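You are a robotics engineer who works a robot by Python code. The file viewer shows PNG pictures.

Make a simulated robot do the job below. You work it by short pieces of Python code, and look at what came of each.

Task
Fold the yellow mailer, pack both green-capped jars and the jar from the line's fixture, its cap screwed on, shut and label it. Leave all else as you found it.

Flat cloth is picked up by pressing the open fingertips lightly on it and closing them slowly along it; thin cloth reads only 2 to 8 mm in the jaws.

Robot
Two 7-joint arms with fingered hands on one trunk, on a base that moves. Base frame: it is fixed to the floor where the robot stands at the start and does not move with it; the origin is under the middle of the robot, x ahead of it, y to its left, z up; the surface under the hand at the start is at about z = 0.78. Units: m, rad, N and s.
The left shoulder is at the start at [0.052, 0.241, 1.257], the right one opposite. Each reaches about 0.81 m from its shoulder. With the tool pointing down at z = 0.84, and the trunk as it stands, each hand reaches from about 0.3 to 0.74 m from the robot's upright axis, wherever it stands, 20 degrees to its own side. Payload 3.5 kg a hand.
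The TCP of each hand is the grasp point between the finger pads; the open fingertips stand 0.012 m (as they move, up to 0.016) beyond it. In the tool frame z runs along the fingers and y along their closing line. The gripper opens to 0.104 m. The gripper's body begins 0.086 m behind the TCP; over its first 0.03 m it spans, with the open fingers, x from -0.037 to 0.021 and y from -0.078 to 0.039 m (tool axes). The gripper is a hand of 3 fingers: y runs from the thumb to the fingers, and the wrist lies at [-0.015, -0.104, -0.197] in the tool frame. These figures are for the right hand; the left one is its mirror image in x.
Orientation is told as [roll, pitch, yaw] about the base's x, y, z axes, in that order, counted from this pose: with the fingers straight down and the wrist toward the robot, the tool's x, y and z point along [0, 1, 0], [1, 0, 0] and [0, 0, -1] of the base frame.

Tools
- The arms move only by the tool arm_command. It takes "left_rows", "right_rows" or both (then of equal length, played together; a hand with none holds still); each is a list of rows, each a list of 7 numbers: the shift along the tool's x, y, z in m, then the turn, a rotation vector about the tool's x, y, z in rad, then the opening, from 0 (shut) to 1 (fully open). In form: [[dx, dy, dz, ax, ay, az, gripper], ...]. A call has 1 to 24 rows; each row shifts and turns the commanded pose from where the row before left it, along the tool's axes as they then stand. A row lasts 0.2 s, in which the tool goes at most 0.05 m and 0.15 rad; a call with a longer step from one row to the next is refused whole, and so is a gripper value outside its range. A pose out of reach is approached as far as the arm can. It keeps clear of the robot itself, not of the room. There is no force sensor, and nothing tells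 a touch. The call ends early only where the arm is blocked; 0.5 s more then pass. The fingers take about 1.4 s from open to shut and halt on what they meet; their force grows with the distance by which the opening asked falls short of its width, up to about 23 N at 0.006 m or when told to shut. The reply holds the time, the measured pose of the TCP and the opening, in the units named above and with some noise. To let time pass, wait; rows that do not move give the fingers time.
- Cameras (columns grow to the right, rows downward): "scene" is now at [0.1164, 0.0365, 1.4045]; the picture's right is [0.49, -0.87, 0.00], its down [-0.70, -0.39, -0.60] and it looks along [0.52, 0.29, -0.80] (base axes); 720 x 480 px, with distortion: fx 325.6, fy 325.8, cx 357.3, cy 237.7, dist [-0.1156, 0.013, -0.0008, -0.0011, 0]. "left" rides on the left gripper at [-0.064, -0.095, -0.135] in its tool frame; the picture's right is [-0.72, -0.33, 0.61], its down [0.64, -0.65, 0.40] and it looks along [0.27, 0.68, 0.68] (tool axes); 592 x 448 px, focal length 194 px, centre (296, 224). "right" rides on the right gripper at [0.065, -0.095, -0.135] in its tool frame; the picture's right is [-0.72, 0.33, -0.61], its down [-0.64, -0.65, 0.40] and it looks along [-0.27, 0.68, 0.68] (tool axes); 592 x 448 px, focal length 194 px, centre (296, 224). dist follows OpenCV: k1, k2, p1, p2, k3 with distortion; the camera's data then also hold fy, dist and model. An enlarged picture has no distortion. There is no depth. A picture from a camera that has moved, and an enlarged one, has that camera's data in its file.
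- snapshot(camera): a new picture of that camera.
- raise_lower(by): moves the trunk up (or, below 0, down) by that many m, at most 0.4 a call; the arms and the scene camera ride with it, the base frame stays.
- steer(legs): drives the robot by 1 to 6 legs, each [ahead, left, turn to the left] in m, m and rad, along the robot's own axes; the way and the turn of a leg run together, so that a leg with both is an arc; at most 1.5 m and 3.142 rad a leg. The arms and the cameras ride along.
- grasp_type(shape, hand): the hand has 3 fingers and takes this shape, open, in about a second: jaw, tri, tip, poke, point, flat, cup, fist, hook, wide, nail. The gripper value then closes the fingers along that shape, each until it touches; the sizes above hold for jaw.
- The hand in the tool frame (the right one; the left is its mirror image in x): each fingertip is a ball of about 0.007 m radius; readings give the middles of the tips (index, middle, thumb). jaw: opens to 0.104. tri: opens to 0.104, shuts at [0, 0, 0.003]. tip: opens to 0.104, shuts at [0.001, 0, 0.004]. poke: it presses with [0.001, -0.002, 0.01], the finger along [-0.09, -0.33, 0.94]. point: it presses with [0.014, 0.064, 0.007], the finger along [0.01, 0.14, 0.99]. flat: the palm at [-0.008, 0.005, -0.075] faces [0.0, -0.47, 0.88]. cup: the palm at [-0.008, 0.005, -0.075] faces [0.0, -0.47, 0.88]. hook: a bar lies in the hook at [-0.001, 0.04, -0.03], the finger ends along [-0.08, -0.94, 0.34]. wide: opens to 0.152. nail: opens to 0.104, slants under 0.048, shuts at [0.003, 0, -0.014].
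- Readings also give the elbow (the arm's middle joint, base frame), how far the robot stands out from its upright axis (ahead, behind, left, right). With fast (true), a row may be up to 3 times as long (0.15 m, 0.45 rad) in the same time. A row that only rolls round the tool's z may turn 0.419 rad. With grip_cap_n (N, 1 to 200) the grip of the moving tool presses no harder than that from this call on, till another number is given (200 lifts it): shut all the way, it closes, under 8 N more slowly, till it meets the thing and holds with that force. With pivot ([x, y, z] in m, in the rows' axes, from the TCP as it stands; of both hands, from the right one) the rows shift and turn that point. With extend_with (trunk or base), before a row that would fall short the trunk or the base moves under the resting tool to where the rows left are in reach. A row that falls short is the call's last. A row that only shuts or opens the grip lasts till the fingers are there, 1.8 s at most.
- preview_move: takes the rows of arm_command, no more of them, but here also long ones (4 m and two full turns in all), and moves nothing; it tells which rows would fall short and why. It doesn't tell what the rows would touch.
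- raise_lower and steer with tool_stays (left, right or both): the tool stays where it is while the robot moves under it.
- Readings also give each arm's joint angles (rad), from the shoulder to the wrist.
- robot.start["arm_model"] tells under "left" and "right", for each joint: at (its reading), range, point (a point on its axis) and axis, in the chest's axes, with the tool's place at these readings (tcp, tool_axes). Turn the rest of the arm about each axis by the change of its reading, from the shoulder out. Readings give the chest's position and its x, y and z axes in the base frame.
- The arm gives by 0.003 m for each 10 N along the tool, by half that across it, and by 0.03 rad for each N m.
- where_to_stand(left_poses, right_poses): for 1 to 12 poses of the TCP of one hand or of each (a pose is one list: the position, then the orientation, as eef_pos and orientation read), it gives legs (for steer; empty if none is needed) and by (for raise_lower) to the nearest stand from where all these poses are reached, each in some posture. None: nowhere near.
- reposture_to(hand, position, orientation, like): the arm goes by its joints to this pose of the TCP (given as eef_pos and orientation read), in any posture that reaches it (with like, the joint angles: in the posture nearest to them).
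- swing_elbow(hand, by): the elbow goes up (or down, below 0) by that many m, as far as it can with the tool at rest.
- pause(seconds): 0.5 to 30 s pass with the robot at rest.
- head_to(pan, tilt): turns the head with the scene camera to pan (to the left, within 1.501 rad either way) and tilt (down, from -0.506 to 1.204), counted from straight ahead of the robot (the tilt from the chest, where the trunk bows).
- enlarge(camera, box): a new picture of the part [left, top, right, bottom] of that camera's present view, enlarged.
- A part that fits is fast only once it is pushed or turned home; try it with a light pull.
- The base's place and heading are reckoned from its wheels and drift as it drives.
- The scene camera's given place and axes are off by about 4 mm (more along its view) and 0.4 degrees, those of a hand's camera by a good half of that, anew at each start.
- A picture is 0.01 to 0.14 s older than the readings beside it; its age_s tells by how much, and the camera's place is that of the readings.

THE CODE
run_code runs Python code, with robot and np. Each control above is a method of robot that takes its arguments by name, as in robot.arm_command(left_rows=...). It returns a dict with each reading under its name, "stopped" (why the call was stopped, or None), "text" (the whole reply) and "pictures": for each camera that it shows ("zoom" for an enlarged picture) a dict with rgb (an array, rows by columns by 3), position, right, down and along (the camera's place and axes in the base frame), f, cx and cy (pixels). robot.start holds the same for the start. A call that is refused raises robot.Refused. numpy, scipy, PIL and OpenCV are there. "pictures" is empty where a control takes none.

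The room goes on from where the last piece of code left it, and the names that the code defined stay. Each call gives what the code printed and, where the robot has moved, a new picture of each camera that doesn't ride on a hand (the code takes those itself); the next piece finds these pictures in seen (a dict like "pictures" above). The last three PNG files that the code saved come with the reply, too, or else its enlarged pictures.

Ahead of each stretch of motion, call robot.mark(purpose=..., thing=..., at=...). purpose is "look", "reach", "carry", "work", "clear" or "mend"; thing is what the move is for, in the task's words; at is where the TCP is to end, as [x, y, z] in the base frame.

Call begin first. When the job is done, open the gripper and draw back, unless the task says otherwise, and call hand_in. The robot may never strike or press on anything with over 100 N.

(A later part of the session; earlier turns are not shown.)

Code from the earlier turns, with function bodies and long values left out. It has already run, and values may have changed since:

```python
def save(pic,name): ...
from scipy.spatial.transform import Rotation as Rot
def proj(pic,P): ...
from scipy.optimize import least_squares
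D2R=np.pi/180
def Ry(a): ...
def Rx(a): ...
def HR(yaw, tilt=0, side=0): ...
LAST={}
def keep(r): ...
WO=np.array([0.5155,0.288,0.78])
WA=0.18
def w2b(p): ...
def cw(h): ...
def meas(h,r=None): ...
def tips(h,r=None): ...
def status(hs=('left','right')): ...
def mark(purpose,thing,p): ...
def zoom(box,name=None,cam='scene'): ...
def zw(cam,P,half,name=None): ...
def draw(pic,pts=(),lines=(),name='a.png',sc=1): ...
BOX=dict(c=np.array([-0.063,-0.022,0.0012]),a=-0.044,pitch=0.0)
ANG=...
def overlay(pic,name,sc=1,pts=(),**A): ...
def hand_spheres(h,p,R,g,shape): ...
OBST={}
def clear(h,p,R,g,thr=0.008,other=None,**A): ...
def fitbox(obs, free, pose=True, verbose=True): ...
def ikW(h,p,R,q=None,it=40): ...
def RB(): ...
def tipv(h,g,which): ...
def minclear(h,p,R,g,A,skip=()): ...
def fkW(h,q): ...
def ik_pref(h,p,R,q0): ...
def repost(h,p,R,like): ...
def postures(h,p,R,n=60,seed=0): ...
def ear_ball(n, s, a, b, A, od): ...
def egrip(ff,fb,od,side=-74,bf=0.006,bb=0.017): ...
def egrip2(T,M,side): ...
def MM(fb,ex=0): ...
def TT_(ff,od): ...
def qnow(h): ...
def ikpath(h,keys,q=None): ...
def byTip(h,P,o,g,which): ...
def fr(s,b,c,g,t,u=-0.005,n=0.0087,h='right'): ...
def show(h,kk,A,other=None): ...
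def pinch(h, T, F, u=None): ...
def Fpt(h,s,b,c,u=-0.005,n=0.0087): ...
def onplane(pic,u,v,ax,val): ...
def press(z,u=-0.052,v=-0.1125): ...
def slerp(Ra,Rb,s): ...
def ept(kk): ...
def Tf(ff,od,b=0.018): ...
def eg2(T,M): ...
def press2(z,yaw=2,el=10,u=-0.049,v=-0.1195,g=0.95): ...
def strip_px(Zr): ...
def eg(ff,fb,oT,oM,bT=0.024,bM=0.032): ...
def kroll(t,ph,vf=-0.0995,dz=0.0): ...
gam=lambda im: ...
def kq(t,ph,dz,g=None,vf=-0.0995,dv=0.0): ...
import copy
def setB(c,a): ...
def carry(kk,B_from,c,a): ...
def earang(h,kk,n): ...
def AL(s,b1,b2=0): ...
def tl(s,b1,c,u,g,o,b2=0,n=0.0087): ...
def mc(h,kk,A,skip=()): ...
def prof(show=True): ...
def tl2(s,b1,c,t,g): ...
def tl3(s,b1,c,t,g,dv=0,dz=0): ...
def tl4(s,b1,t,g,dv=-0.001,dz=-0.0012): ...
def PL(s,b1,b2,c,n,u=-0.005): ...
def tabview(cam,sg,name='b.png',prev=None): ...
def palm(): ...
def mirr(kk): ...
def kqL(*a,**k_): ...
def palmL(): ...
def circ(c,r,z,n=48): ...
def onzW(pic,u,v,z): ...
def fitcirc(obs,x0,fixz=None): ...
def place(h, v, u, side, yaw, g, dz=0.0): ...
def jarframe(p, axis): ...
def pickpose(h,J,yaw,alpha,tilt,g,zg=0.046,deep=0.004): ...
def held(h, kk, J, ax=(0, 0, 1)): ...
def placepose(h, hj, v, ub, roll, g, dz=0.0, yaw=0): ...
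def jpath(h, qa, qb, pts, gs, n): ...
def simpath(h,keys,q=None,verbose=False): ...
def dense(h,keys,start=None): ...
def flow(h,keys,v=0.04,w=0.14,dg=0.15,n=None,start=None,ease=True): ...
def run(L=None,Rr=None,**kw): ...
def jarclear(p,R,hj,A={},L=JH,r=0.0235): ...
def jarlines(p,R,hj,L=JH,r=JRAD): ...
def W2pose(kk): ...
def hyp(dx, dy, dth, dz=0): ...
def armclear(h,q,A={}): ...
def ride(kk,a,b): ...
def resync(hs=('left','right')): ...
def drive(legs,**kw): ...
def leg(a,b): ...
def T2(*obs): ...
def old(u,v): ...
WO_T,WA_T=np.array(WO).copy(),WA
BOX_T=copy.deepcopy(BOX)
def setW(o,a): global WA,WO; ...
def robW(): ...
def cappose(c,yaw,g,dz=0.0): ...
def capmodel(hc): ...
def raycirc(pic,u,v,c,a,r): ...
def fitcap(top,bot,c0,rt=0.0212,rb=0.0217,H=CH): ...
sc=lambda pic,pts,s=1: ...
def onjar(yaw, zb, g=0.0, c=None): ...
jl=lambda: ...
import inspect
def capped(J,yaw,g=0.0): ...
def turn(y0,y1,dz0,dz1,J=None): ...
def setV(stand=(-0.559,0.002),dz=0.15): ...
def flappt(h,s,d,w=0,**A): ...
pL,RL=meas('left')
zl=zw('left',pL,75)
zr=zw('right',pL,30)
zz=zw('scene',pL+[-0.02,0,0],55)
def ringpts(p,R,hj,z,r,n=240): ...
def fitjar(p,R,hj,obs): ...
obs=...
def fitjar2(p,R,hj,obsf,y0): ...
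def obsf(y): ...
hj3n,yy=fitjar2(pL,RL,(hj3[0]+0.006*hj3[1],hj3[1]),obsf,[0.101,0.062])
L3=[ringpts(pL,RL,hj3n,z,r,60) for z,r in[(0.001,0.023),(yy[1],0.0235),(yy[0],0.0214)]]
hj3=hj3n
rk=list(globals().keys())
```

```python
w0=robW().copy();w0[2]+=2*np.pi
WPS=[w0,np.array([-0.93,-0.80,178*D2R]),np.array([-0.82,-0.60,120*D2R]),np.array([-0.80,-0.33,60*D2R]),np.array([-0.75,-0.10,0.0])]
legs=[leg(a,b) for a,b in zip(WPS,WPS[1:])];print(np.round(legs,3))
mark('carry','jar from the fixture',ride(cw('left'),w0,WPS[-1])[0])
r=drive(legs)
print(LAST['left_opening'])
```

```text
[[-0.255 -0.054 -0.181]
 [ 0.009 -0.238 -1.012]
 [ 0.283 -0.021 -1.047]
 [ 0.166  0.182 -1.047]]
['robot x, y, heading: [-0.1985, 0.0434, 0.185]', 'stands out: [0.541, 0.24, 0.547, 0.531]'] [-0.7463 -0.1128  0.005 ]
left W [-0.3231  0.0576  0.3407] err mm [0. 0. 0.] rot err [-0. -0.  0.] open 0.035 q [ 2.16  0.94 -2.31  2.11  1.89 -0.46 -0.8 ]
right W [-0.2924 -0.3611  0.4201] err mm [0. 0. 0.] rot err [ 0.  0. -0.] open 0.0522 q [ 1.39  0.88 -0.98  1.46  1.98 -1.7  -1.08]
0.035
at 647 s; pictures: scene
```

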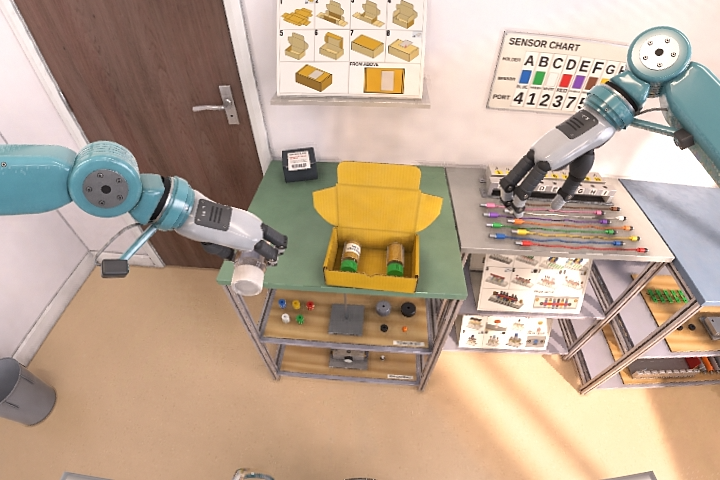

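```python
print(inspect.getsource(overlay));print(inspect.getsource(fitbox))
Z=zoom([285,150,465,305],'z.png')
overlay(Z)
Zpo=zoom([270,0,435,110],'poster.png')
```

```text
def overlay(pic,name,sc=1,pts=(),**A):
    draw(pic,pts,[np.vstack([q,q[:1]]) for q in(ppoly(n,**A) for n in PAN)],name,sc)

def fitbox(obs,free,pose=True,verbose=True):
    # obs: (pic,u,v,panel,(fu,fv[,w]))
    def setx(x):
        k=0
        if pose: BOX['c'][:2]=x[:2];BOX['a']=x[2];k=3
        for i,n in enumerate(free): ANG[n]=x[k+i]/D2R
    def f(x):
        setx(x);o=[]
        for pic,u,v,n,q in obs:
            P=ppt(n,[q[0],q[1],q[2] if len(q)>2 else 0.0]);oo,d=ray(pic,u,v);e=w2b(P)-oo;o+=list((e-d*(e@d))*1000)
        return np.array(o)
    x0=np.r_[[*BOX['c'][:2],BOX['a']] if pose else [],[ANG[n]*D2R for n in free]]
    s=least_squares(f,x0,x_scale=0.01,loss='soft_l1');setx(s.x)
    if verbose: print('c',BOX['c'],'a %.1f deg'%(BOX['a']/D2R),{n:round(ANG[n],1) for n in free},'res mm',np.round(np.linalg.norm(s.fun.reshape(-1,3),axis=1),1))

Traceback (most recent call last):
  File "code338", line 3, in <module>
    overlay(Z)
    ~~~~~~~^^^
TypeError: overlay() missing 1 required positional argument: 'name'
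at 647 s; pictures: z.png
```

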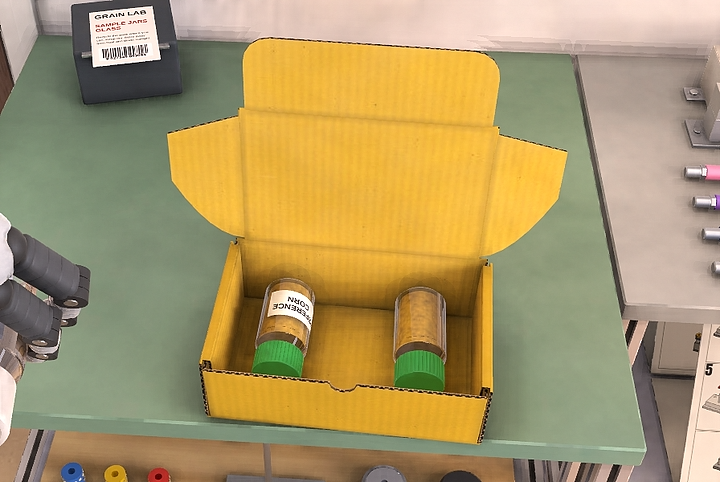

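```python
overlay(Z,'o.png')
Zpo=zoom([270,0,435,110],'poster.png')
for nm,(u,v) in dict(fr=(645,450),fl=(0,412),br=(572,56),bl=(40,36)).items(): print(nm,onzW(Z,u,v,0))
```

```text
fr [-0.1591 -0.3846  0.    ]
fl [-0.1252  0.1741 -0.    ]
br [ 0.4321 -0.4241  0.    ]
bl [0.4758 0.2599 0.    ]
at 647 s; pictures: o.png, poster.png
```

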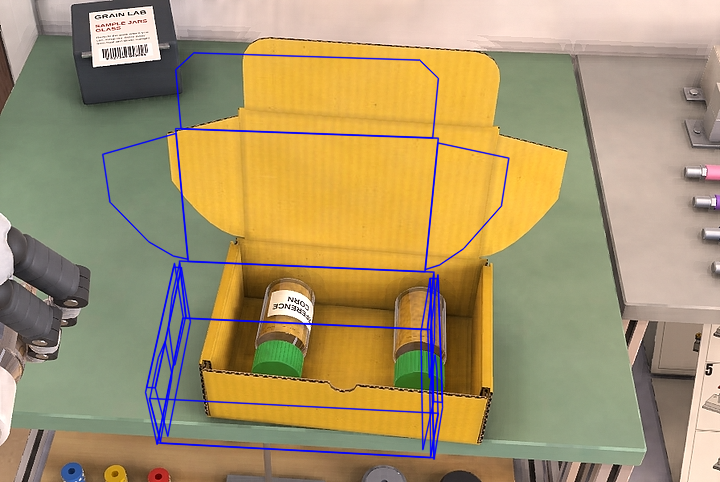

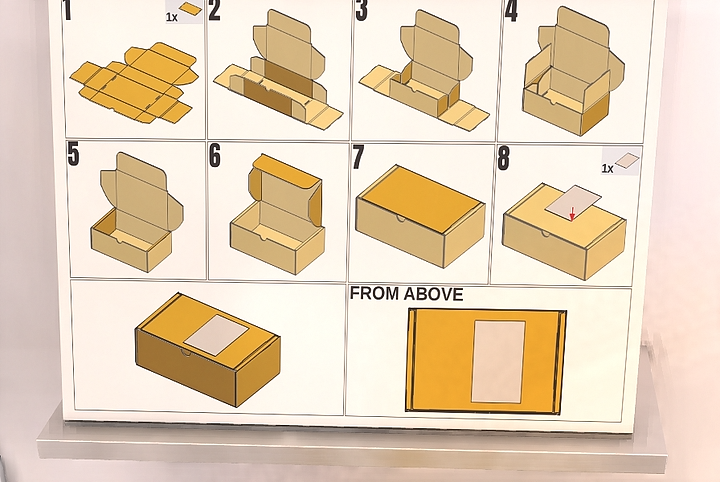

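```python
obs=[(Z,239,108,'lid',(0.2835,0.107)),(Z,500,127,'lid',(0.2835,-0.107)),(Z,243,238,'lid',(0.1445,0.107)),(Z,481,256,'lid',(0.1445,-0.107)),
(Z,202,368,'front',(-0.144,0.115)),(Z,490,396,'front',(-0.144,-0.115)),(Z,208,416,'base',(-0.0715,0.118)),(Z,481,443,'base',(-0.0715,-0.118)),
(Z,167,133,'dustL',(0.256,0.171)),(Z,172,181,'dustL',(0.207,0.171)),(Z,567,151,'dustR',(0.256,-0.171)),(Z,557,200,'dustR',(0.207,-0.171)),(Z,262,38,'tuck',(0.352,0.087)),(Z,480,51,'tuck',(0.352,-0.087))]
fitbox(obs,['front','back','lid','dustL','dustR','tuck'])
overlay(Z,'o.png')
Zd=zoom([268,135,332,195],'d.png')
```

```text
c [-0.0704 -0.1358  0.0012] a -6.2 deg {'front': np.float64(86.5), 'back': np.float64(83.0), 'lid': np.float64(1.7), 'dustL': np.float64(3.5), 'dustR': np.float64(-11.8), 'tuck': np.float64(3.1)} res mm [0.5 1.9 2.1 3.1 1.9 2.3 0.4 0.8 0.6 0.9 1.3 1.9 1.4 2.5]
at 647 s; pictures: o.png, d.png
```

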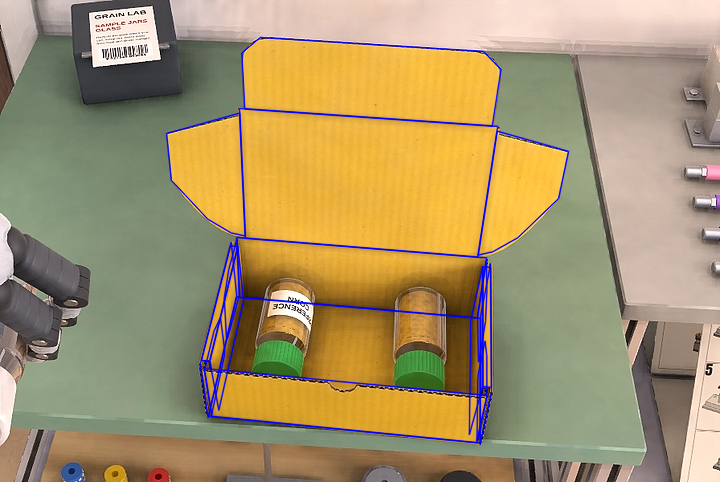

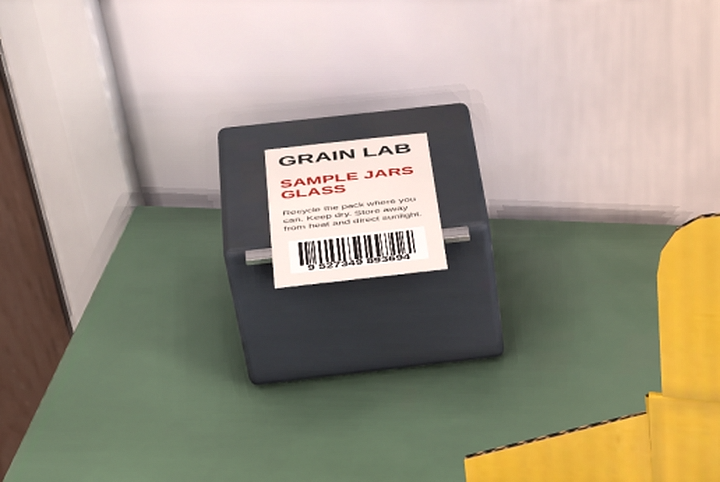

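```python
w0=robW().copy();a_=BOX['a'];w1=np.r_[BOX['c'][:2]-0.45*np.array([np.cos(a_),np.sin(a_)]),a_];print(w1)
mark('carry','jar from the fixture',ride(cw('left'),w0,w1)[0]-[0,0,0.15])
r=drive([leg(w0,w1)])
r=keep(robot.raise_lower(by=-0.15));print(r['stopped']);resync(['left','right']);status()
# re-centre the work frame on the box
cB=w2b(np.r_[BOX['c'][:2],0]);aB=WA+BOX['a'];WO_T2,WA_T2=WO.copy(),WA
setW(cB,aB);BOX['c']=np.array([0,0,0.0012]);BOX['a']=0.0;print(robW());status()
Z=zw('scene',np.array([0.03,0,0.12]),135);overlay(Z,'o.png');save(Z,'z.png')
```

```text
[-0.5178 -0.0869 -0.1089]
['robot x, y, heading: [0.0136, 0.1178, 0.071]', 'stands out: [0.542, 0.24, 0.547, 0.531]'] [-0.5243 -0.0776 -0.109 ]
left W [-0.0795  0.0337  0.3404] err mm [0. 0. 0.] rot err [-0. -0.  0.] open 0.035 q [ 2.16  0.94 -2.31  2.11  1.88 -0.46 -0.79]
right W [-0.0968 -0.3845  0.4182] err mm [0. 0. 0.] rot err [ 0. -0.  0.] open 0.0522 q [ 1.39  0.88 -0.98  1.46  1.98 -1.69 -1.08]
None
left W [-0.0804  0.0323  0.1926] err mm [0. 0. 0.] rot err [ 0. -0. -0.] open 0.035 q [ 1.45  1.13 -1.32  2.25  1.51 -0.92 -0.59]
right W [-0.0982 -0.3846  0.2713] err mm [0. 0. 0.] rot err [0. 0. 0.] open 0.0522 q [ 1.2   0.82 -0.54  1.65  1.83 -1.88 -0.92]
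[-0.4571  0.0086 -0.0001]
left W [-0.0282  0.166   0.1926] err mm [0. 0. 0.] rot err [ 0. -0. -0.] open 0.035 q [ 1.45  1.13 -1.32  2.25  1.51 -0.92 -0.59]
right W [-0.0006 -0.2504  0.2713] err mm [0. 0. 0.] rot err [0. 0. 0.] open 0.0522 q [ 1.2   0.82 -0.54  1.65  1.83 -1.88 -0.92]
at 651 s; pictures: scene, o.png, z.png
```

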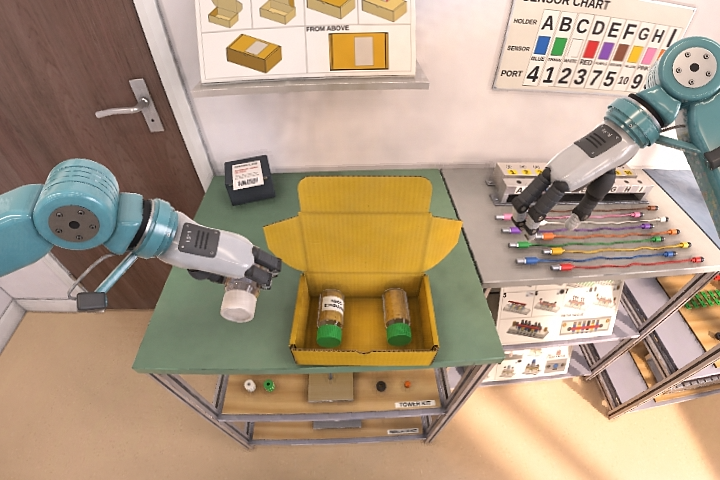

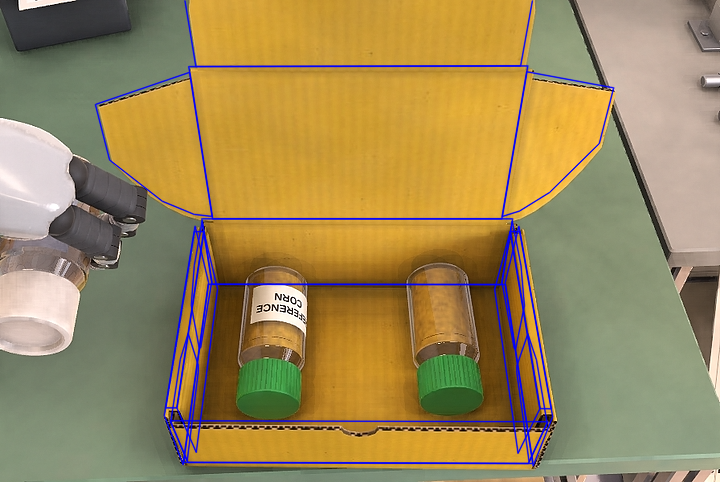

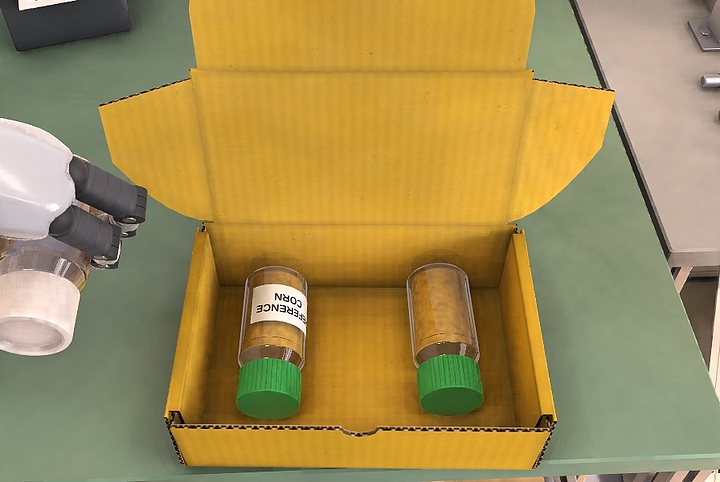

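```python
obs=[(Z,190,70,'lid',(0.2835,0.107)),(Z,533,70,'lid',(0.2835,-0.107)),(Z,213,224,'lid',(0.1445,0.107)),(Z,507,224,'lid',(0.1445,-0.107)),
(Z,169,426,'front',(-0.144,0.115)),(Z,553,429,'front',(-0.144,-0.115)),(Z,185,466,'base',(-0.0715,0.118)),(Z,537,469,'base',(-0.0715,-0.118)),
(Z,98,106,'dustL',(0.256,0.171)),(Z,111,161,'dustL',(0.207,0.171)),(Z,615,92,'dustR',(0.256,-0.171)),(Z,603,147,'dustR',(0.207,-0.171))]
fitbox(obs,['front','back','lid','dustL','dustR'])
Lz=zw('left',np.array([0.03,0,0.10]),170);overlay(Lz,'l.png')
Rz_=zw('right',np.array([0.03,0,0.12]),130);overlay(Rz_,'r.png')
overlay(Z,'o.png')
for nm,(u,v) in dict(jl=(272,375),jr=(449,372),jl2=(277,290),jr2=(438,290)).items(): print(nm,onzW(Z,u,v,0.04))
```

```text
c [-0.0031 -0.0016  0.0012] a -0.2 deg {'front': np.float64(85.7), 'back': np.float64(84.7), 'lid': np.float64(-0.4), 'dustL': np.float64(0.8), 'dustR': np.float64(-13.4)} res mm [0.6 0.8 0.9 1.3 1.6 1.1 0.3 0.8 0.3 0.6 1.3 0.4]
jl [-0.0277  0.0582  0.04  ]
jr [-0.0251 -0.0621  0.04  ]
jl2 [0.0404 0.0589 0.04  ]
jr2 [ 0.0406 -0.0595  0.04  ]
at 651 s; pictures: l.png, r.png, o.png
```

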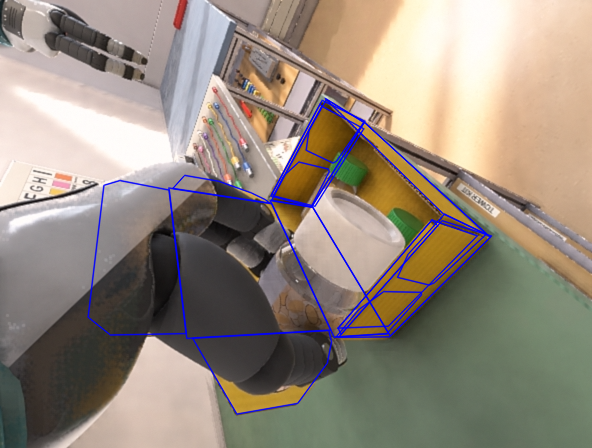

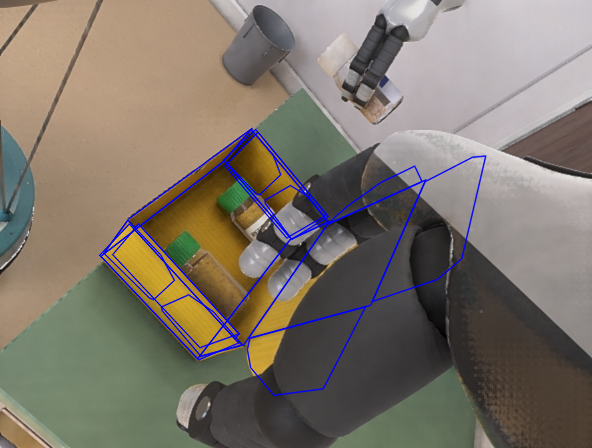

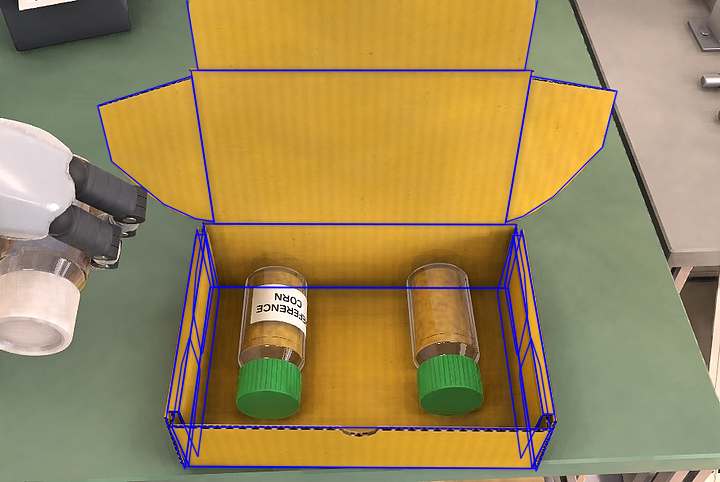

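```python
print(OBST)
pL,RL=meas('left')
L3=[ringpts(pL,RL,hj3,z,r,60) for z,r in[(0.001,0.023),(yy[1],0.0235),(yy[0],0.0214)]]
zl=zw('left',pL,75);draw(zl,lines=L3,name='b.png');zr=zw('right',pL,30);draw(zr,lines=L3,name='c.png')
OBST.clear();OBST.update(jl=([-0.02,0.0592,0.0245],[0.045,0.0592,0.0245],0.0228),jr=([-0.02,-0.062,0.0245],[0.045,-0.060,0.0245],0.0228))
for roll in(-8,0,8):
  for g in(0.38,0.46,0.52):
    kp=placepose('left',hj3,0.001,0.059,roll,g,0.001);print(roll,g,np.round(kp[0],4),clear('left',*kp,thr=0.012))
```

```text
{}
-8 0.38 [ 0.0156 -0.0013  0.0207] ['base:thumb3.0 5', 'table:thumb3.0 7', 'jl:thumb2.0 -5', 'jr:index2.0 -2']
-8 0.46 [ 0.0156 -0.0013  0.0207] ['base:thumb3.0 4', 'table:thumb3.0 7', 'jl:thumb2.0 -8', 'jr:index2.2 -4']
-8 0.52 [ 0.0156 -0.0013  0.0207] ['base:thumb3.0 4', 'table:thumb3.0 6', 'jl:thumb2.2 -10', 'jr:index2.2 -7']
0 0.38 [ 0.0156 -0.0006  0.0207] ['base:index3.0 6', 'table:index3.0 9', 'jl:thumb2.2 -2', 'jr:index1.8 -4']
0 0.46 [ 0.0156 -0.0006  0.0207] ['base:index3.0 6', 'table:index3.0 9', 'jl:thumb2.5 -5', 'jr:index2.0 -7']
0 0.52 [ 0.0156 -0.0006  0.0207] ['base:index3.0 6', 'table:index3.0 9', 'jl:thumb2.5 -8', 'jr:index2.0 -9']
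8 0.38 [0.0156 0.0002 0.0208] ['base:index3.0 3', 'table:index3.0 5', 'jl:thumb2.8 0', 'jr:index1.5 -8']
8 0.46 [0.0156 0.0002 0.0208] ['base:index3.0 2', 'table:index3.0 4', 'jl:thumb2.8 -3', 'jr:index1.5 -10']
8 0.52 [0.0156 0.0002 0.0208] ['base:index3.0 2', 'table:index3.0 4', 'jl:thumb2.8 -6', 'jr:index1.8 -12']
at 651 s; pictures: b.png, c.png
```

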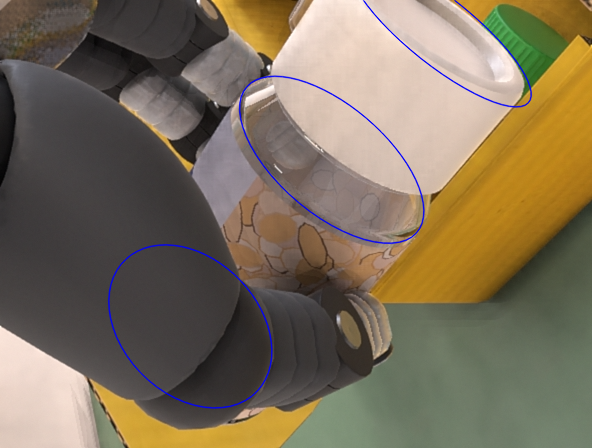

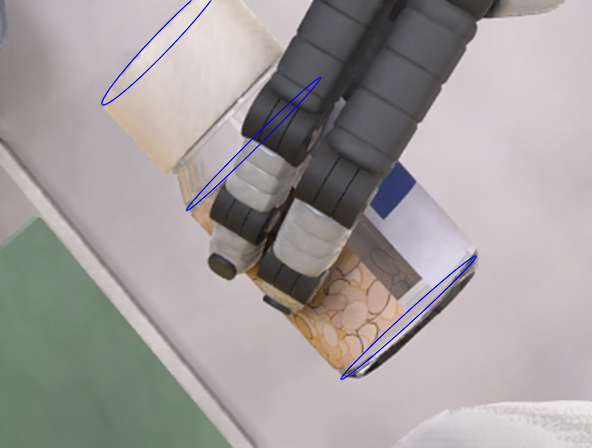

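```python
kp=placepose('left',hj3,0.0,0.058,-3,0.0,0.0)
k1=(kp[0]+[-0.015,0.07,0.135],kp[1],0.0);k2=(kp[0]+[-0.003,0.008,0.09],kp[1],0.0);k3=(kp[0]+[0,0,0.05],kp[1],0.0)
rowsL=flow('left',[k1,k2,k3],v=0.03)
for k in rowsL: print(np.round(k[0],3),jarclear(k[0],k[1],hj3),clear('left',k[0],k[1],0.38,thr=0.012))
simpath('left',rowsL)
mark('carry','jar from the fixture',kp[0])
r=run(rowsL,None)
pL,RL=meas('left');L3=[ringpts(pL,RL,hj3,z,r_,60) for z,r_ in[(0.001,0.023),(yy[1],0.0235),(yy[0],0.0214)]]
Z=zw('scene',np.array([0.0,0,0.06]),90);draw(Z,lines=L3,name='a.png')
Rz_=zw('right',np.array([0.0,0,0.06]),70);draw(Rz_,lines=L3,name='r.png')
```

```text
[-0.025  0.153  0.188] (55, 'dustL') []
[-0.017  0.128  0.178] (47, 'dustL') []
[-0.01   0.102  0.168] (39, 'lid') []
[-0.003  0.076  0.158] (31, 'lid') []
[0.003 0.053 0.144] (24, 'lid') []
[0.007 0.03  0.127] (18, 'lid') []
[0.011 0.007 0.111] (12, 'lid') []
[0.014 0.001 0.084] (7, 'lid') []
[ 0.015 -0.002  0.07 ] (4, 'back') []
margin 0.28 err 0.0000 maxstep 0.10 end [ 1.11  0.49 -1.29  1.8   1.07 -0.92 -0.44]
left W [ 0.0128 -0.0012  0.0684] err mm [-1.7  0.6 -1.3] rot err [ 0.001  0.003 -0.001] open 0.0348 q [ 1.25  0.52 -1.46  1.8   1.12 -0.8  -0.36]
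at 654 s; pictures: scene, a.png, r.png
```

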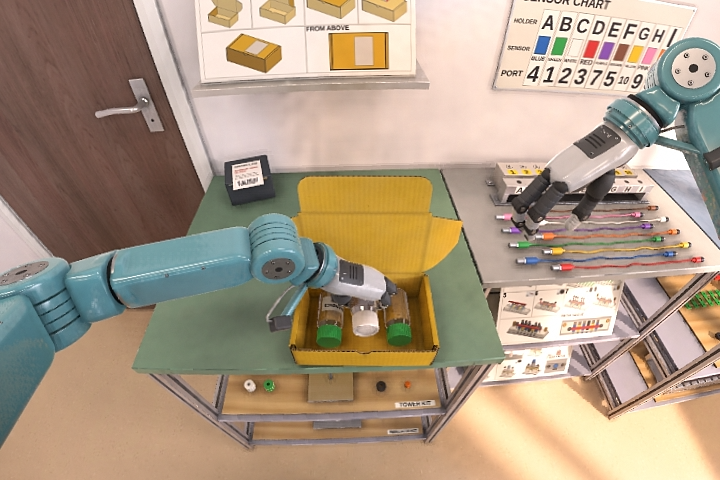

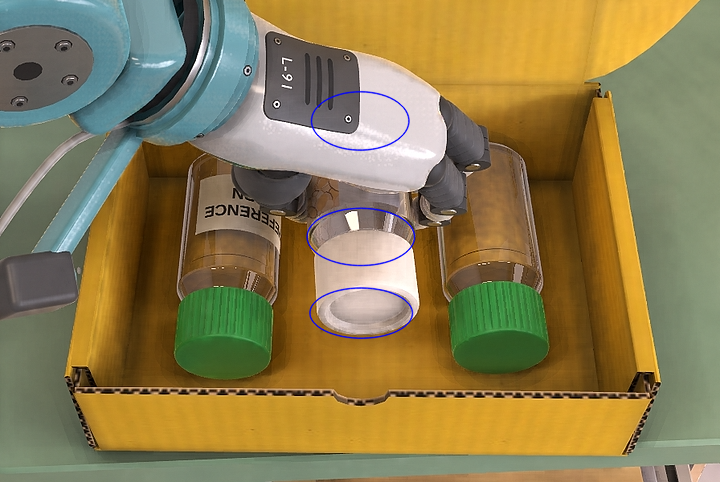

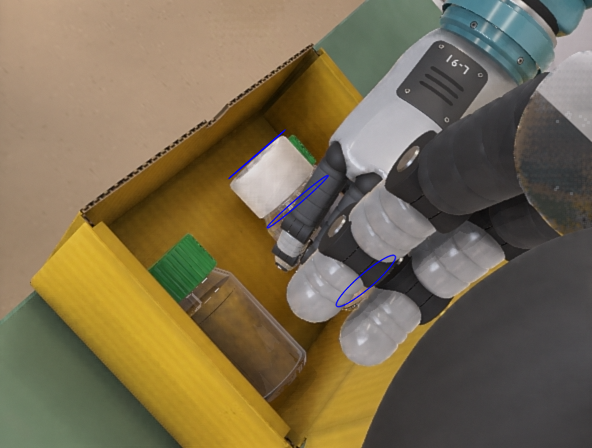

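```python
kp=placepose('left',hj3,0.0015,0.057,-3,0.0,0.0008)
k=cw('left');rowsL=[(kp[0]+[0,0,dz],kp[1],0.0) for dz in(0.040,0.031,0.023,0.016,0.010,0.005,0.002,0)]
mark('carry','jar from the fixture',kp[0])
r=run(rowsL,None)
Z=zw('scene',np.array([0.0,0,0.04]),90,'a.png')
Rz_=zw('right',np.array([0.0,0,0.04]),70,'r.png');print(LAST['left_fingertips'])
```

```text
left W [0.0128 0.0008 0.0204] err mm [-0.8  1.1 -0.1] rot err [-0.002  0.002 -0.003] open 0.0347 q [ 1.18  0.5  -1.52  1.71  1.08 -0.7  -0.41]
[[-0.0063, 0.0245, 0.0042], [0.0106, 0.0259, 0.004], [-0.0001, -0.0252, 0.0023]]
at 657 s; pictures: scene, a.png, r.png
```

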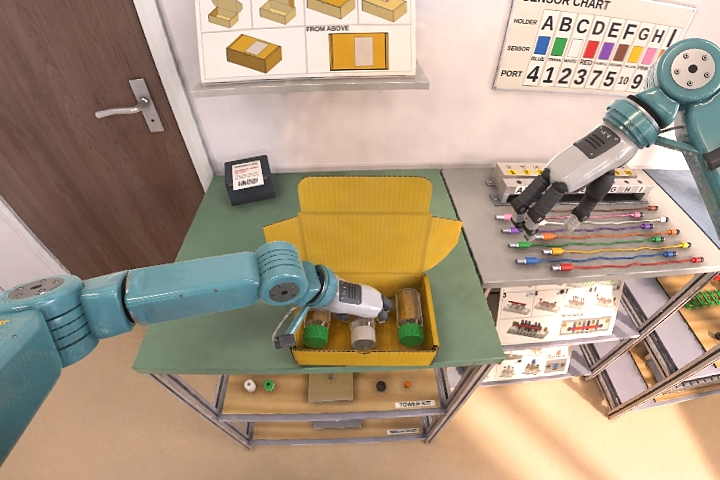

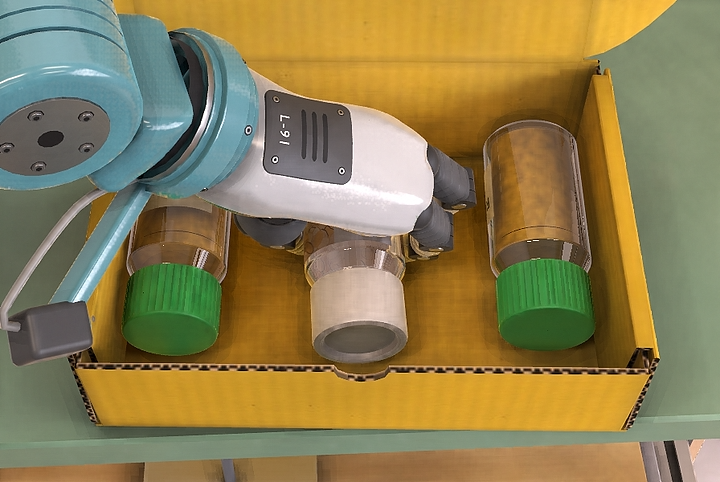

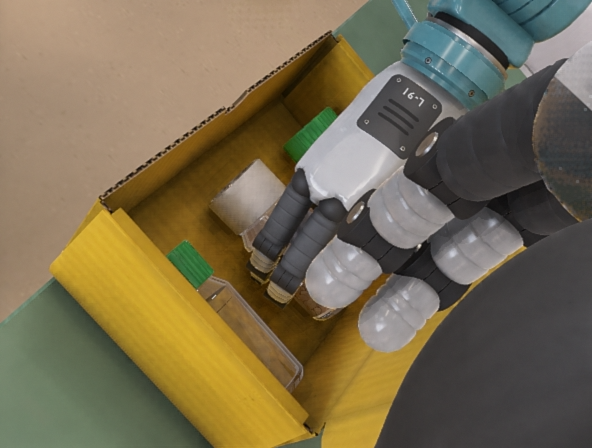

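```python
for nm,(u,v) in dict(jlcap=(171,325),jrcap=(546,318),jrbody=(532,170),jlbody=(178,230)).items(): print(nm,onzW(Z,u,v,0.0245))
```

```text
jlcap [-0.0376  0.085   0.0245]
jrcap [-0.0337 -0.0852  0.0245]
jrbody [ 0.045  -0.0869  0.0245]
jlbody [0.011  0.0864 0.0245]
at 657 s; pictures: none, as the robot has not moved
```

```python
OBST.clear()
def fkey(h): return 'dustL' if h=='left' else 'dustR'
def flapframe(h,phi,th):
    A={fkey(h):phi,'lid':th};o=flappt(h,0,0,**A)
    es=flappt(h,1,0,**A)-o;ed=flappt(h,0,1,**A)-o;en=flappt(h,0,0,1,**A)-o
    return o,es,ed,en
def realS(h,p,R,g):
    S,N=hand_spheres(h,np.array(p),R,g,'jaw');S=S.copy()
    for i,n in enumerate(N):
        for f in('index','middle','thumb'):
            if n.startswith(f):
                s=float(n[len(f):])
                if s>2: S[i,:3]+=R[:,2]*0.003*(s-2)
    return S,N
def handR(h,yaw,lean,th):
    sg=1 if h=='left' else -1
    return RB()@Ry(-(lean+th)*D2R)@HR(sg*yaw)
def fork(h,phi,yaw,lean,th=None,s=0.103,d=0.035,gap=0.0):
    # thumb on the flap's outer face, fingers on its inner face, both just touching (gap>0: clear)
    th=ANG['lid'] if th is None else th
    o,es,ed,en=flapframe(h,phi,th);R=handR(h,yaw,lean,th-ANG['lid'])
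    def gaps(x):
        p=o+s*es+d*ed+x[0]*en;S,N=realS(h,p,R,x[1]);n=(S[:,:3]-o)@en
        it=[i for i,a in enumerate(N) if a.startswith('thumb') and float(a[5:])>=2.25];jf=[i for i,a in enumerate(N) if (a.startswith('index') and float(a[5:])>=2.25) or (a.startswith('middle') and float(a[6:])>=2.25)]
        return [(-n[it]-S[it,3]).min()-0.00115-gap,(n[jf]-S[jf,3]).min()-0.00115-gap]
    x=least_squares(lambda x:np.array(gaps(x))*1000,[0,0.2],x_scale=[0.001,0.02]).x
    return (o+s*es+d*ed+x[0]*en,R,float(np.clip(x[1],0,1)))
print(flapframe('left',0,0),flapframe('right',0,0))
for h,phi0,y0 in(('left',ANG['dustL'],-128),('right',ANG['dustR'],-138)):
    q=None
    for t in np.linspace(0,1,6):
        phi=phi0+(96-phi0)*t;yaw=y0+(-84-y0)*t;k=fork(h,phi,yaw,14*(1-t)+2)
        q,e,m=ikW(h,k[0],k[1],np.array([1.5,0.3,-1.3,0.7,1.9,-1.7,-1.7]) if q is None else q,it=100)
        o,es,ed,en=flapframe(h,phi,ANG['lid']);T=np.array([k[0]+k[1]@tipv(h,k[2],w) for w in('thumb','index','middle')])-o
        print(h,round(phi),round(yaw),np.round(k[0],3),'g %.2f'%k[2],np.round(q,2),'%.4f %.2f'%(e,m),'d',np.round(T@ed,3),'s',np.round(T@es,3),[c for c in clear(h,*k,thr=0.012,**{fkey(h):phi}) if not c.startswith('dust')])
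```

```text
(array([0.0754, 0.1052, 0.0739]), array([ 0.0925, -0.0003,  0.9957]), array([0.0028, 1.    , 0.    ]), array([-0.9957,  0.0027,  0.0925])) (array([ 0.0748, -0.1088,  0.0739]), array([ 0.0925, -0.0003,  0.9957]), array([-0.0028, -1.    ,  0.    ]), array([-0.9957,  0.0027,  0.0925]))
left 1 -128 [0.08  0.14  0.177] g 0.37 [ 1.53  0.57 -1.29  1.38  1.83 -1.46 -1.53] 0.0000 0.55 d [0.056 0.018 0.007] s [0.107 0.092 0.096] ['lid:middle3.0 3']
left 20 -119 [0.069 0.136 0.178] g 0.22 [ 1.49  0.61 -1.25  1.45  1.82 -1.4  -1.36] 0.0000 0.60 d [0.047 0.027 0.014] s [0.104 0.095 0.099] ['lid:middle3.0 7']
left 39 -110 [0.061 0.13  0.179] g 0.14 [ 1.45  0.64 -1.21  1.52  1.8  -1.35 -1.17] 0.0000 0.66 d [0.042 0.032 0.018] s [0.103 0.097 0.101] ['lid:middle3.0 10']
left 58 -102 [0.055 0.122 0.179] g 0.09 [ 1.41  0.65 -1.18  1.58  1.75 -1.3  -0.98] 0.0000 0.71 d [0.039 0.036 0.02 ] s [0.102 0.098 0.101] ['lid:middle3.0 12']
left 77 -93 [0.052 0.112 0.18 ] g 0.06 [ 1.39  0.66 -1.17  1.62  1.7  -1.25 -0.78] 0.0000 0.76 d [0.037 0.038 0.022] s [0.101 0.098 0.101] []
left 96 -84 [0.051 0.102 0.18 ] g 0.04 [ 1.39  0.65 -1.17  1.66  1.63 -1.21 -0.58] 0.0000 0.80 d [0.035 0.04  0.024] s [0.101 0.099 0.101] []
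right -13 -138 [ 0.088 -0.144  0.176] g 0.46 [ 1.58  0.53 -1.36  1.26  1.87 -1.55 -1.74] 0.0000 0.45 d [0.061 0.014 0.004] s [0.11  0.09  0.094] ['lid:middle3.0 1']
right 8 -127 [ 0.075 -0.143  0.177] g 0.27 [ 1.53  0.6  -1.3   1.36  1.88 -1.49 -1.54] 0.0000 0.52 d [0.05  0.024 0.012] s [0.105 0.094 0.098] ['lid:middle3.0 6']
right 30 -116 [ 0.064 -0.137  0.179] g 0.16 [ 1.48  0.65 -1.24  1.46  1.85 -1.42 -1.32] 0.0000 0.59 d [0.043 0.031 0.017] s [0.103 0.096 0.1  ] ['lid:middle3.0 9']
right 52 -106 [ 0.056 -0.128  0.179] g 0.10 [ 1.43  0.68 -1.19  1.54  1.81 -1.34 -1.09] 0.0000 0.66 d [0.04  0.035 0.02 ] s [0.102 0.098 0.101] ['lid:middle3.0 11']
right 74 -95 [ 0.051 -0.117  0.18 ] g 0.06 [ 1.39  0.7  -1.16  1.62  1.74 -1.27 -0.86] 0.0000 0.73 d [0.037 0.038 0.022] s [0.101 0.098 0.101] []
right 96 -84 [ 0.05  -0.105  0.18 ] g 0.04 [ 1.38  0.7  -1.16  1.67  1.66 -1.21 -0.61] 0.0000 0.79 d [0.035 0.04  0.024] s [0.101 0.099 0.101] []
at 657 s; pictures: none, as the robot has not moved
```

```python
OBST.update(jl=([-0.02,0.0858,0.0252],[0.045,0.0862,0.0252],0.0228),jr=([-0.02,-0.0852,0.0252],[0.045,-0.0865,0.0252],0.0228),jm=([-0.02,-0.001,0.0258],[0.035,-0.001,0.0258],0.0235))
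p0,R0,_=cw('left');Rn=Rx(-12*D2R)@R0;g=0.55
print('fingers minus thumb z',(Rn@(tipv('left',g,'index')-tipv('left',g,'thumb')))[2],(Rn@(tipv('left',g,'middle')-tipv('left',g,'thumb')))[2])
def thumbat(h,P,R,g): return (np.array(P)-R@tipv(h,g,'thumb'),R,g)
keys=[(p0+[0,0,0.035],R0,g),thumbat('left',[0.014,0.055,0.072],Rn,g),thumbat('left',[0.014,0.085,0.066],Rn,g),thumbat('left',[0.014,0.086,0.056],Rn,g),thumbat('left',[0.014,0.064,0.054],Rn,g)]
for k in keys: print(np.round(k[0],3),clear('left',*k,thr=0.006))
```

```text
fingers minus thumb z 0.015597322451518804 0.01955912411154782
[ 0.014 -0.     0.055] ['jm:thumb3.0 13']
[0.014 0.021 0.083] []
[0.014 0.051 0.077] ['jl:thumb3.0 10']
[0.014 0.052 0.067] ['stripL:thumb2.0 4', 'innerL:thumb2.0 4', 'jl:thumb3.0 0']
[0.014 0.03  0.065] ['jl:thumb3.0 6', 'jm:index3.0 14']
at 657 s; pictures: none, as the robot has not moved
```

```python
mark('clear','jar from the fixture',keys[0][0])
r=run([(p0,R0,0.42),(p0,R0,0.52),(p0+[0,0,0.004],R0,g),(p0+[0,0,0.02],R0,g),(p0+[0,0.002,0.04],slerp(R0,Rn,0.3),g)],None)
kt=thumbat('left',[0.014,0.086,0.0585],Rn,g)
mark('reach','left green-capped jar',kt[0])
r=run([thumbat('left',[0.014,0.055,0.073],slerp(R0,Rn,0.7),g),thumbat('left',[0.014,0.078,0.071],Rn,g),thumbat('left',[0.014,0.086,0.064],Rn,g),kt],None)
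Z=zw('scene',np.array([0.0,0,0.04]),90,'a.png')
Lz=zw('left',np.array([0.014,0.086,0.05]),70,'l.png');print(tips('left'))
```

```text
left W [0.0124 0.0021 0.0598] err mm [-1.2  0.5 -0.7] rot err [-0.003  0.003 -0.003] open 0.0558 q [ 1.22  0.56 -1.47  1.8   1.14 -0.7  -0.42]
left W [0.0127 0.0533 0.0703] err mm [-1.3  1.7  0.6] rot err [ 0.002  0.001 -0.001] open 0.0558 q [ 1.16  0.76 -1.41  1.85  1.44 -0.54 -0.73]
[[0.0091 0.0174 0.075 ]
 [0.0254 0.0189 0.0785]
 [0.0142 0.0874 0.0579]]
at 660 s; pictures: scene, a.png, l.png
```

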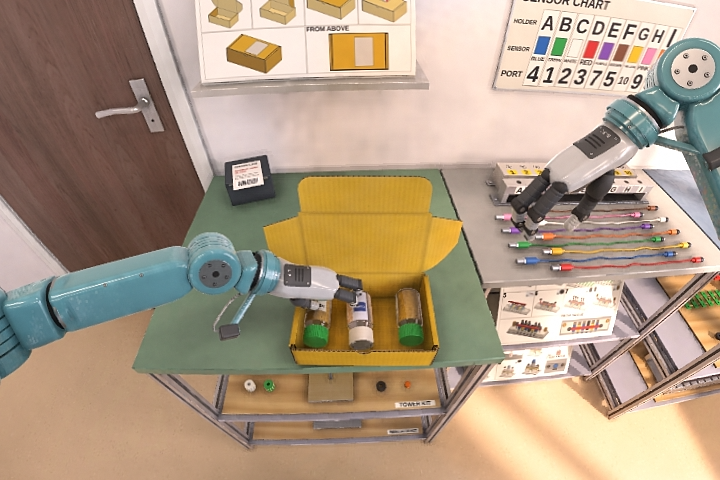

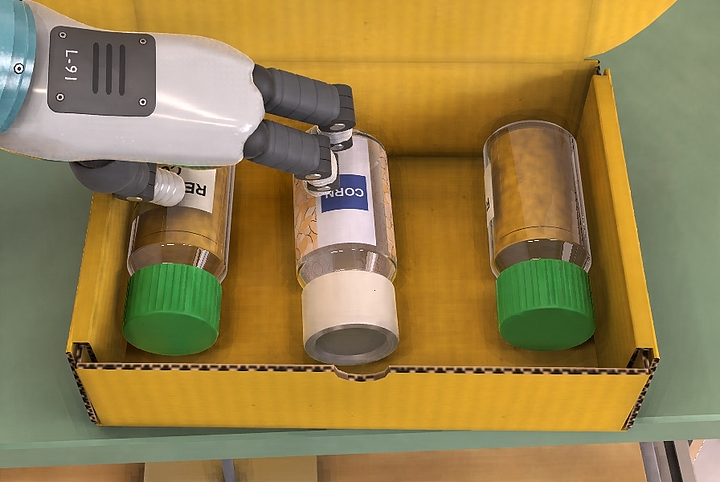

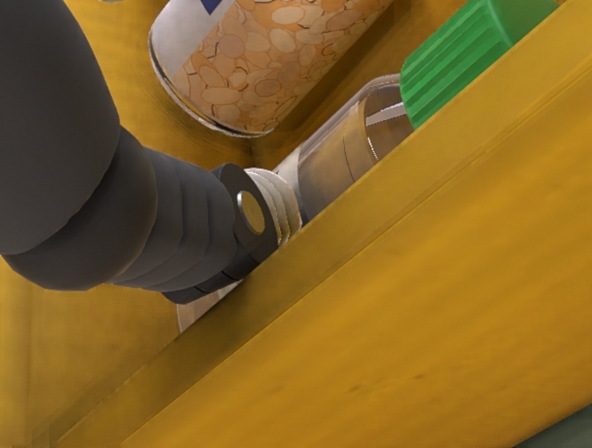

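```python
ks=[thumbat('left',[0.014,v_,z_],Rn,g) for v_,z_ in[(0.086,0.056),(0.082,0.055),(0.076,0.054),(0.071,0.053),(0.068,0.0525)]]
mark('work','left green-capped jar',ks[-1][0])
r=run(ks,None)
Z=zw('scene',np.array([0.0,0,0.04]),90,'a.png');print(tips('left'))
```

```text
left W [0.0136 0.0343 0.0708] err mm [-0.4  0.7  7.1] rot err [-0.    -0.008 -0.001] open 0.0537 q [ 1.17  0.71 -1.44  1.83  1.37 -0.53 -0.65]
[[ 0.0099 -0.0016  0.0755]
 [ 0.0262 -0.0001  0.0792]
 [ 0.0137  0.0641  0.0598]]
at 662 s; pictures: scene, a.png
```

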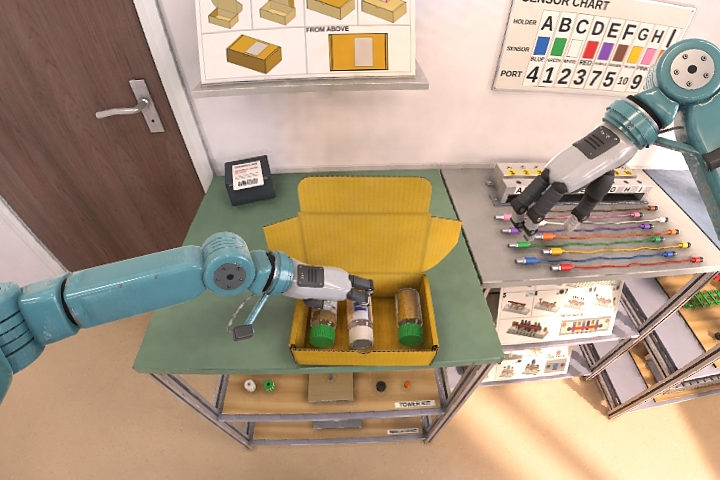

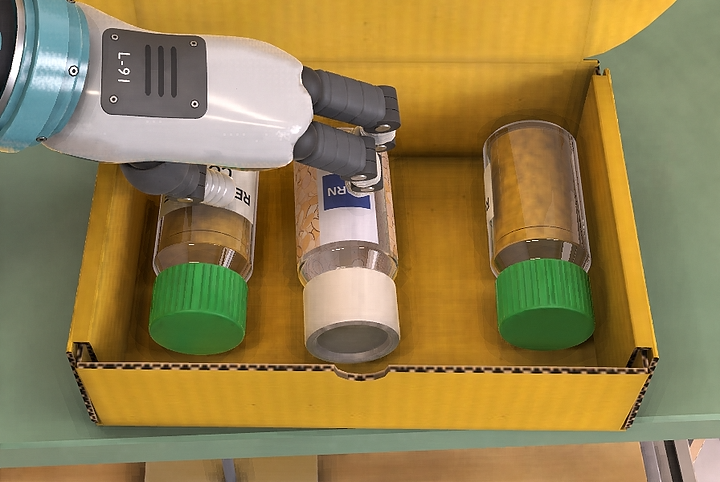

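```python
OBST['jl']=([-0.02,0.074,0.0252],[0.045,0.074,0.0252],0.0228)
Y0={'left':-138,'right':-148};PH0={'left':ANG['dustL'],'right':ANG['dustR']}
S0,D0=0.097,0.034
PRE={};GR={}
for h in('left','right'):
    GR[h]=fork(h,PH0[h],Y0[h],16,s=S0,d=D0,gap=0.006)
    o,es,ed,en=flapframe(h,PH0[h],ANG['lid']);PRE[h]=(GR[h][0]+0.042*es,GR[h][1],GR[h][2]+0.03)
    print(h,np.round(GR[h][0],3),GR[h][2],clear(h,*GR[h],thr=0.012),clear(h,*PRE[h],thr=0.02))
p0,R0,g=cw('left')
keysL=[(p0+[0,0,0.05],R0,g),(np.array([0.02,0.09,0.19]),slerp(R0,PRE['left'][1],0.45),0.5),(PRE['left'][0]+[-0.02,0.0,0.012],slerp(R0,PRE['left'][1],0.9),0.48),PRE['left']]
rowsL=[(p0+[0,0,0.004],R0,g),(p0+[0,0,0.009],R0,g)];rowsL+=flow('left',keysL,v=0.03,start=rowsL[-1])
pr,Rr0,gr=cw('right')
rowsR=flow('right',[(PRE['right'][0]+[-0.012,-0.02,0.018],slerp(Rr0,PRE['right'][1],0.85),PRE['right'][2]),PRE['right']],n=len(rowsL)-2);rowsR=[cw('right')]*2+rowsR
for a,b in zip(rowsL,rowsR): print(np.round(a[0],3),clear('left',*a,thr=0.012),np.round(b[0],3),clear('right',*b,thr=0.012,other=a))
simpath('left',rowsL);simpath('right',rowsR);o=run(rowsL,rowsR,preview=True)
```

```text
left [0.081 0.139 0.171] 0.43145492566192895 ['lid:middle3.0 8', 'dustL:thumb2.5 5'] ['lid:middle3.0 9', 'tuck:middle3.0 12', 'dustL:middle3.0 8']
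right [ 0.088 -0.143  0.17 ] 0.49805942039516027 ['lid:middle3.0 7', 'dustR:thumb2.5 6'] ['lid:middle3.0 8', 'tuck:middle3.0 13', 'dustR:middle3.0 8']
[0.014 0.034 0.068] ['jl:thumb3.0 1', 'jm:index3.0 16'] [-0.001 -0.25   0.271] []
[0.014 0.034 0.073] ['jl:thumb3.0 6', 'jm:index3.0 21'] [-0.001 -0.25   0.271] []
[0.014 0.034 0.087] ['jl:thumb3.0 20'] [ 0.005 -0.245  0.269] []
[0.014 0.034 0.114] [] [ 0.015 -0.233  0.263] []
[0.016 0.051 0.137] [] [ 0.026 -0.222  0.258] []
[0.018 0.067 0.159] [] [ 0.036 -0.21   0.252] []
[0.019 0.084 0.182] [] [ 0.047 -0.199  0.247] []
[0.029 0.099 0.197] [] [ 0.057 -0.188  0.241] []
[0.042 0.114 0.207] [] [ 0.068 -0.176  0.236] []
[0.056 0.129 0.218] [] [ 0.079 -0.165  0.231] []
[0.073 0.139 0.22 ] [] [ 0.088 -0.15   0.219] []
[0.085 0.139 0.213] ['lid:middle3.0 9', 'tuck:middle3.0 12', 'dustL:middle3.0 8'] [ 0.092 -0.143  0.212] ['lid:middle3.0 8', 'dustR:middle3.0 8']
margin 0.42 err 0.0000 maxstep 0.16 end [ 1.64  0.5  -1.35  1.27  1.91 -1.59 -1.68]
margin 0.30 err 0.0000 maxstep 0.30 end [ 1.71  0.45 -1.45  1.16  1.95 -1.67 -1.88]
12 rows; every row is in reach
at 662 s; pictures: scene
```

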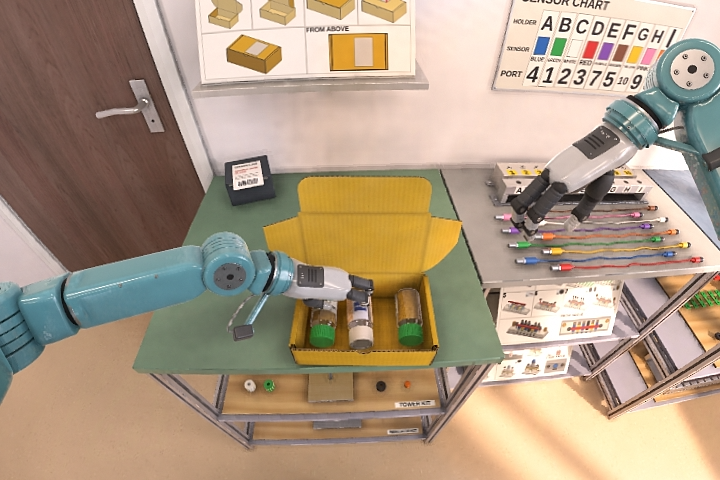

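```python
mark('reach','dust flaps of the mailer',PRE['left'][0])
r=run(rowsL,rowsR)
Z=zw('scene',np.array([0.05,0,0.14]),135);overlay(Z,'o.png')
Lz=zw('left',flappt('left',0.09,0.02),110);overlay(Lz,'l.png')
Rz_=zw('right',flappt('right',0.09,0.02),110);overlay(Rz_,'r.png')
```

```text
left W [0.0818 0.1395 0.2117] err mm [-2.9  0.5 -1. ] rot err [-0.003  0.004 -0.005] open 0.0483 q [ 1.64  0.5  -1.34  1.28  1.91 -1.6  -1.67]
right W [ 0.09   -0.1427  0.2099] err mm [-2.2  0.3 -1.9] rot err [-0.003  0.002  0.009] open 0.0543 q [ 1.54  0.42 -1.13  1.17  1.72 -1.83 -1.84]
at 665 s; pictures: scene, o.png, l.png, r.png
```

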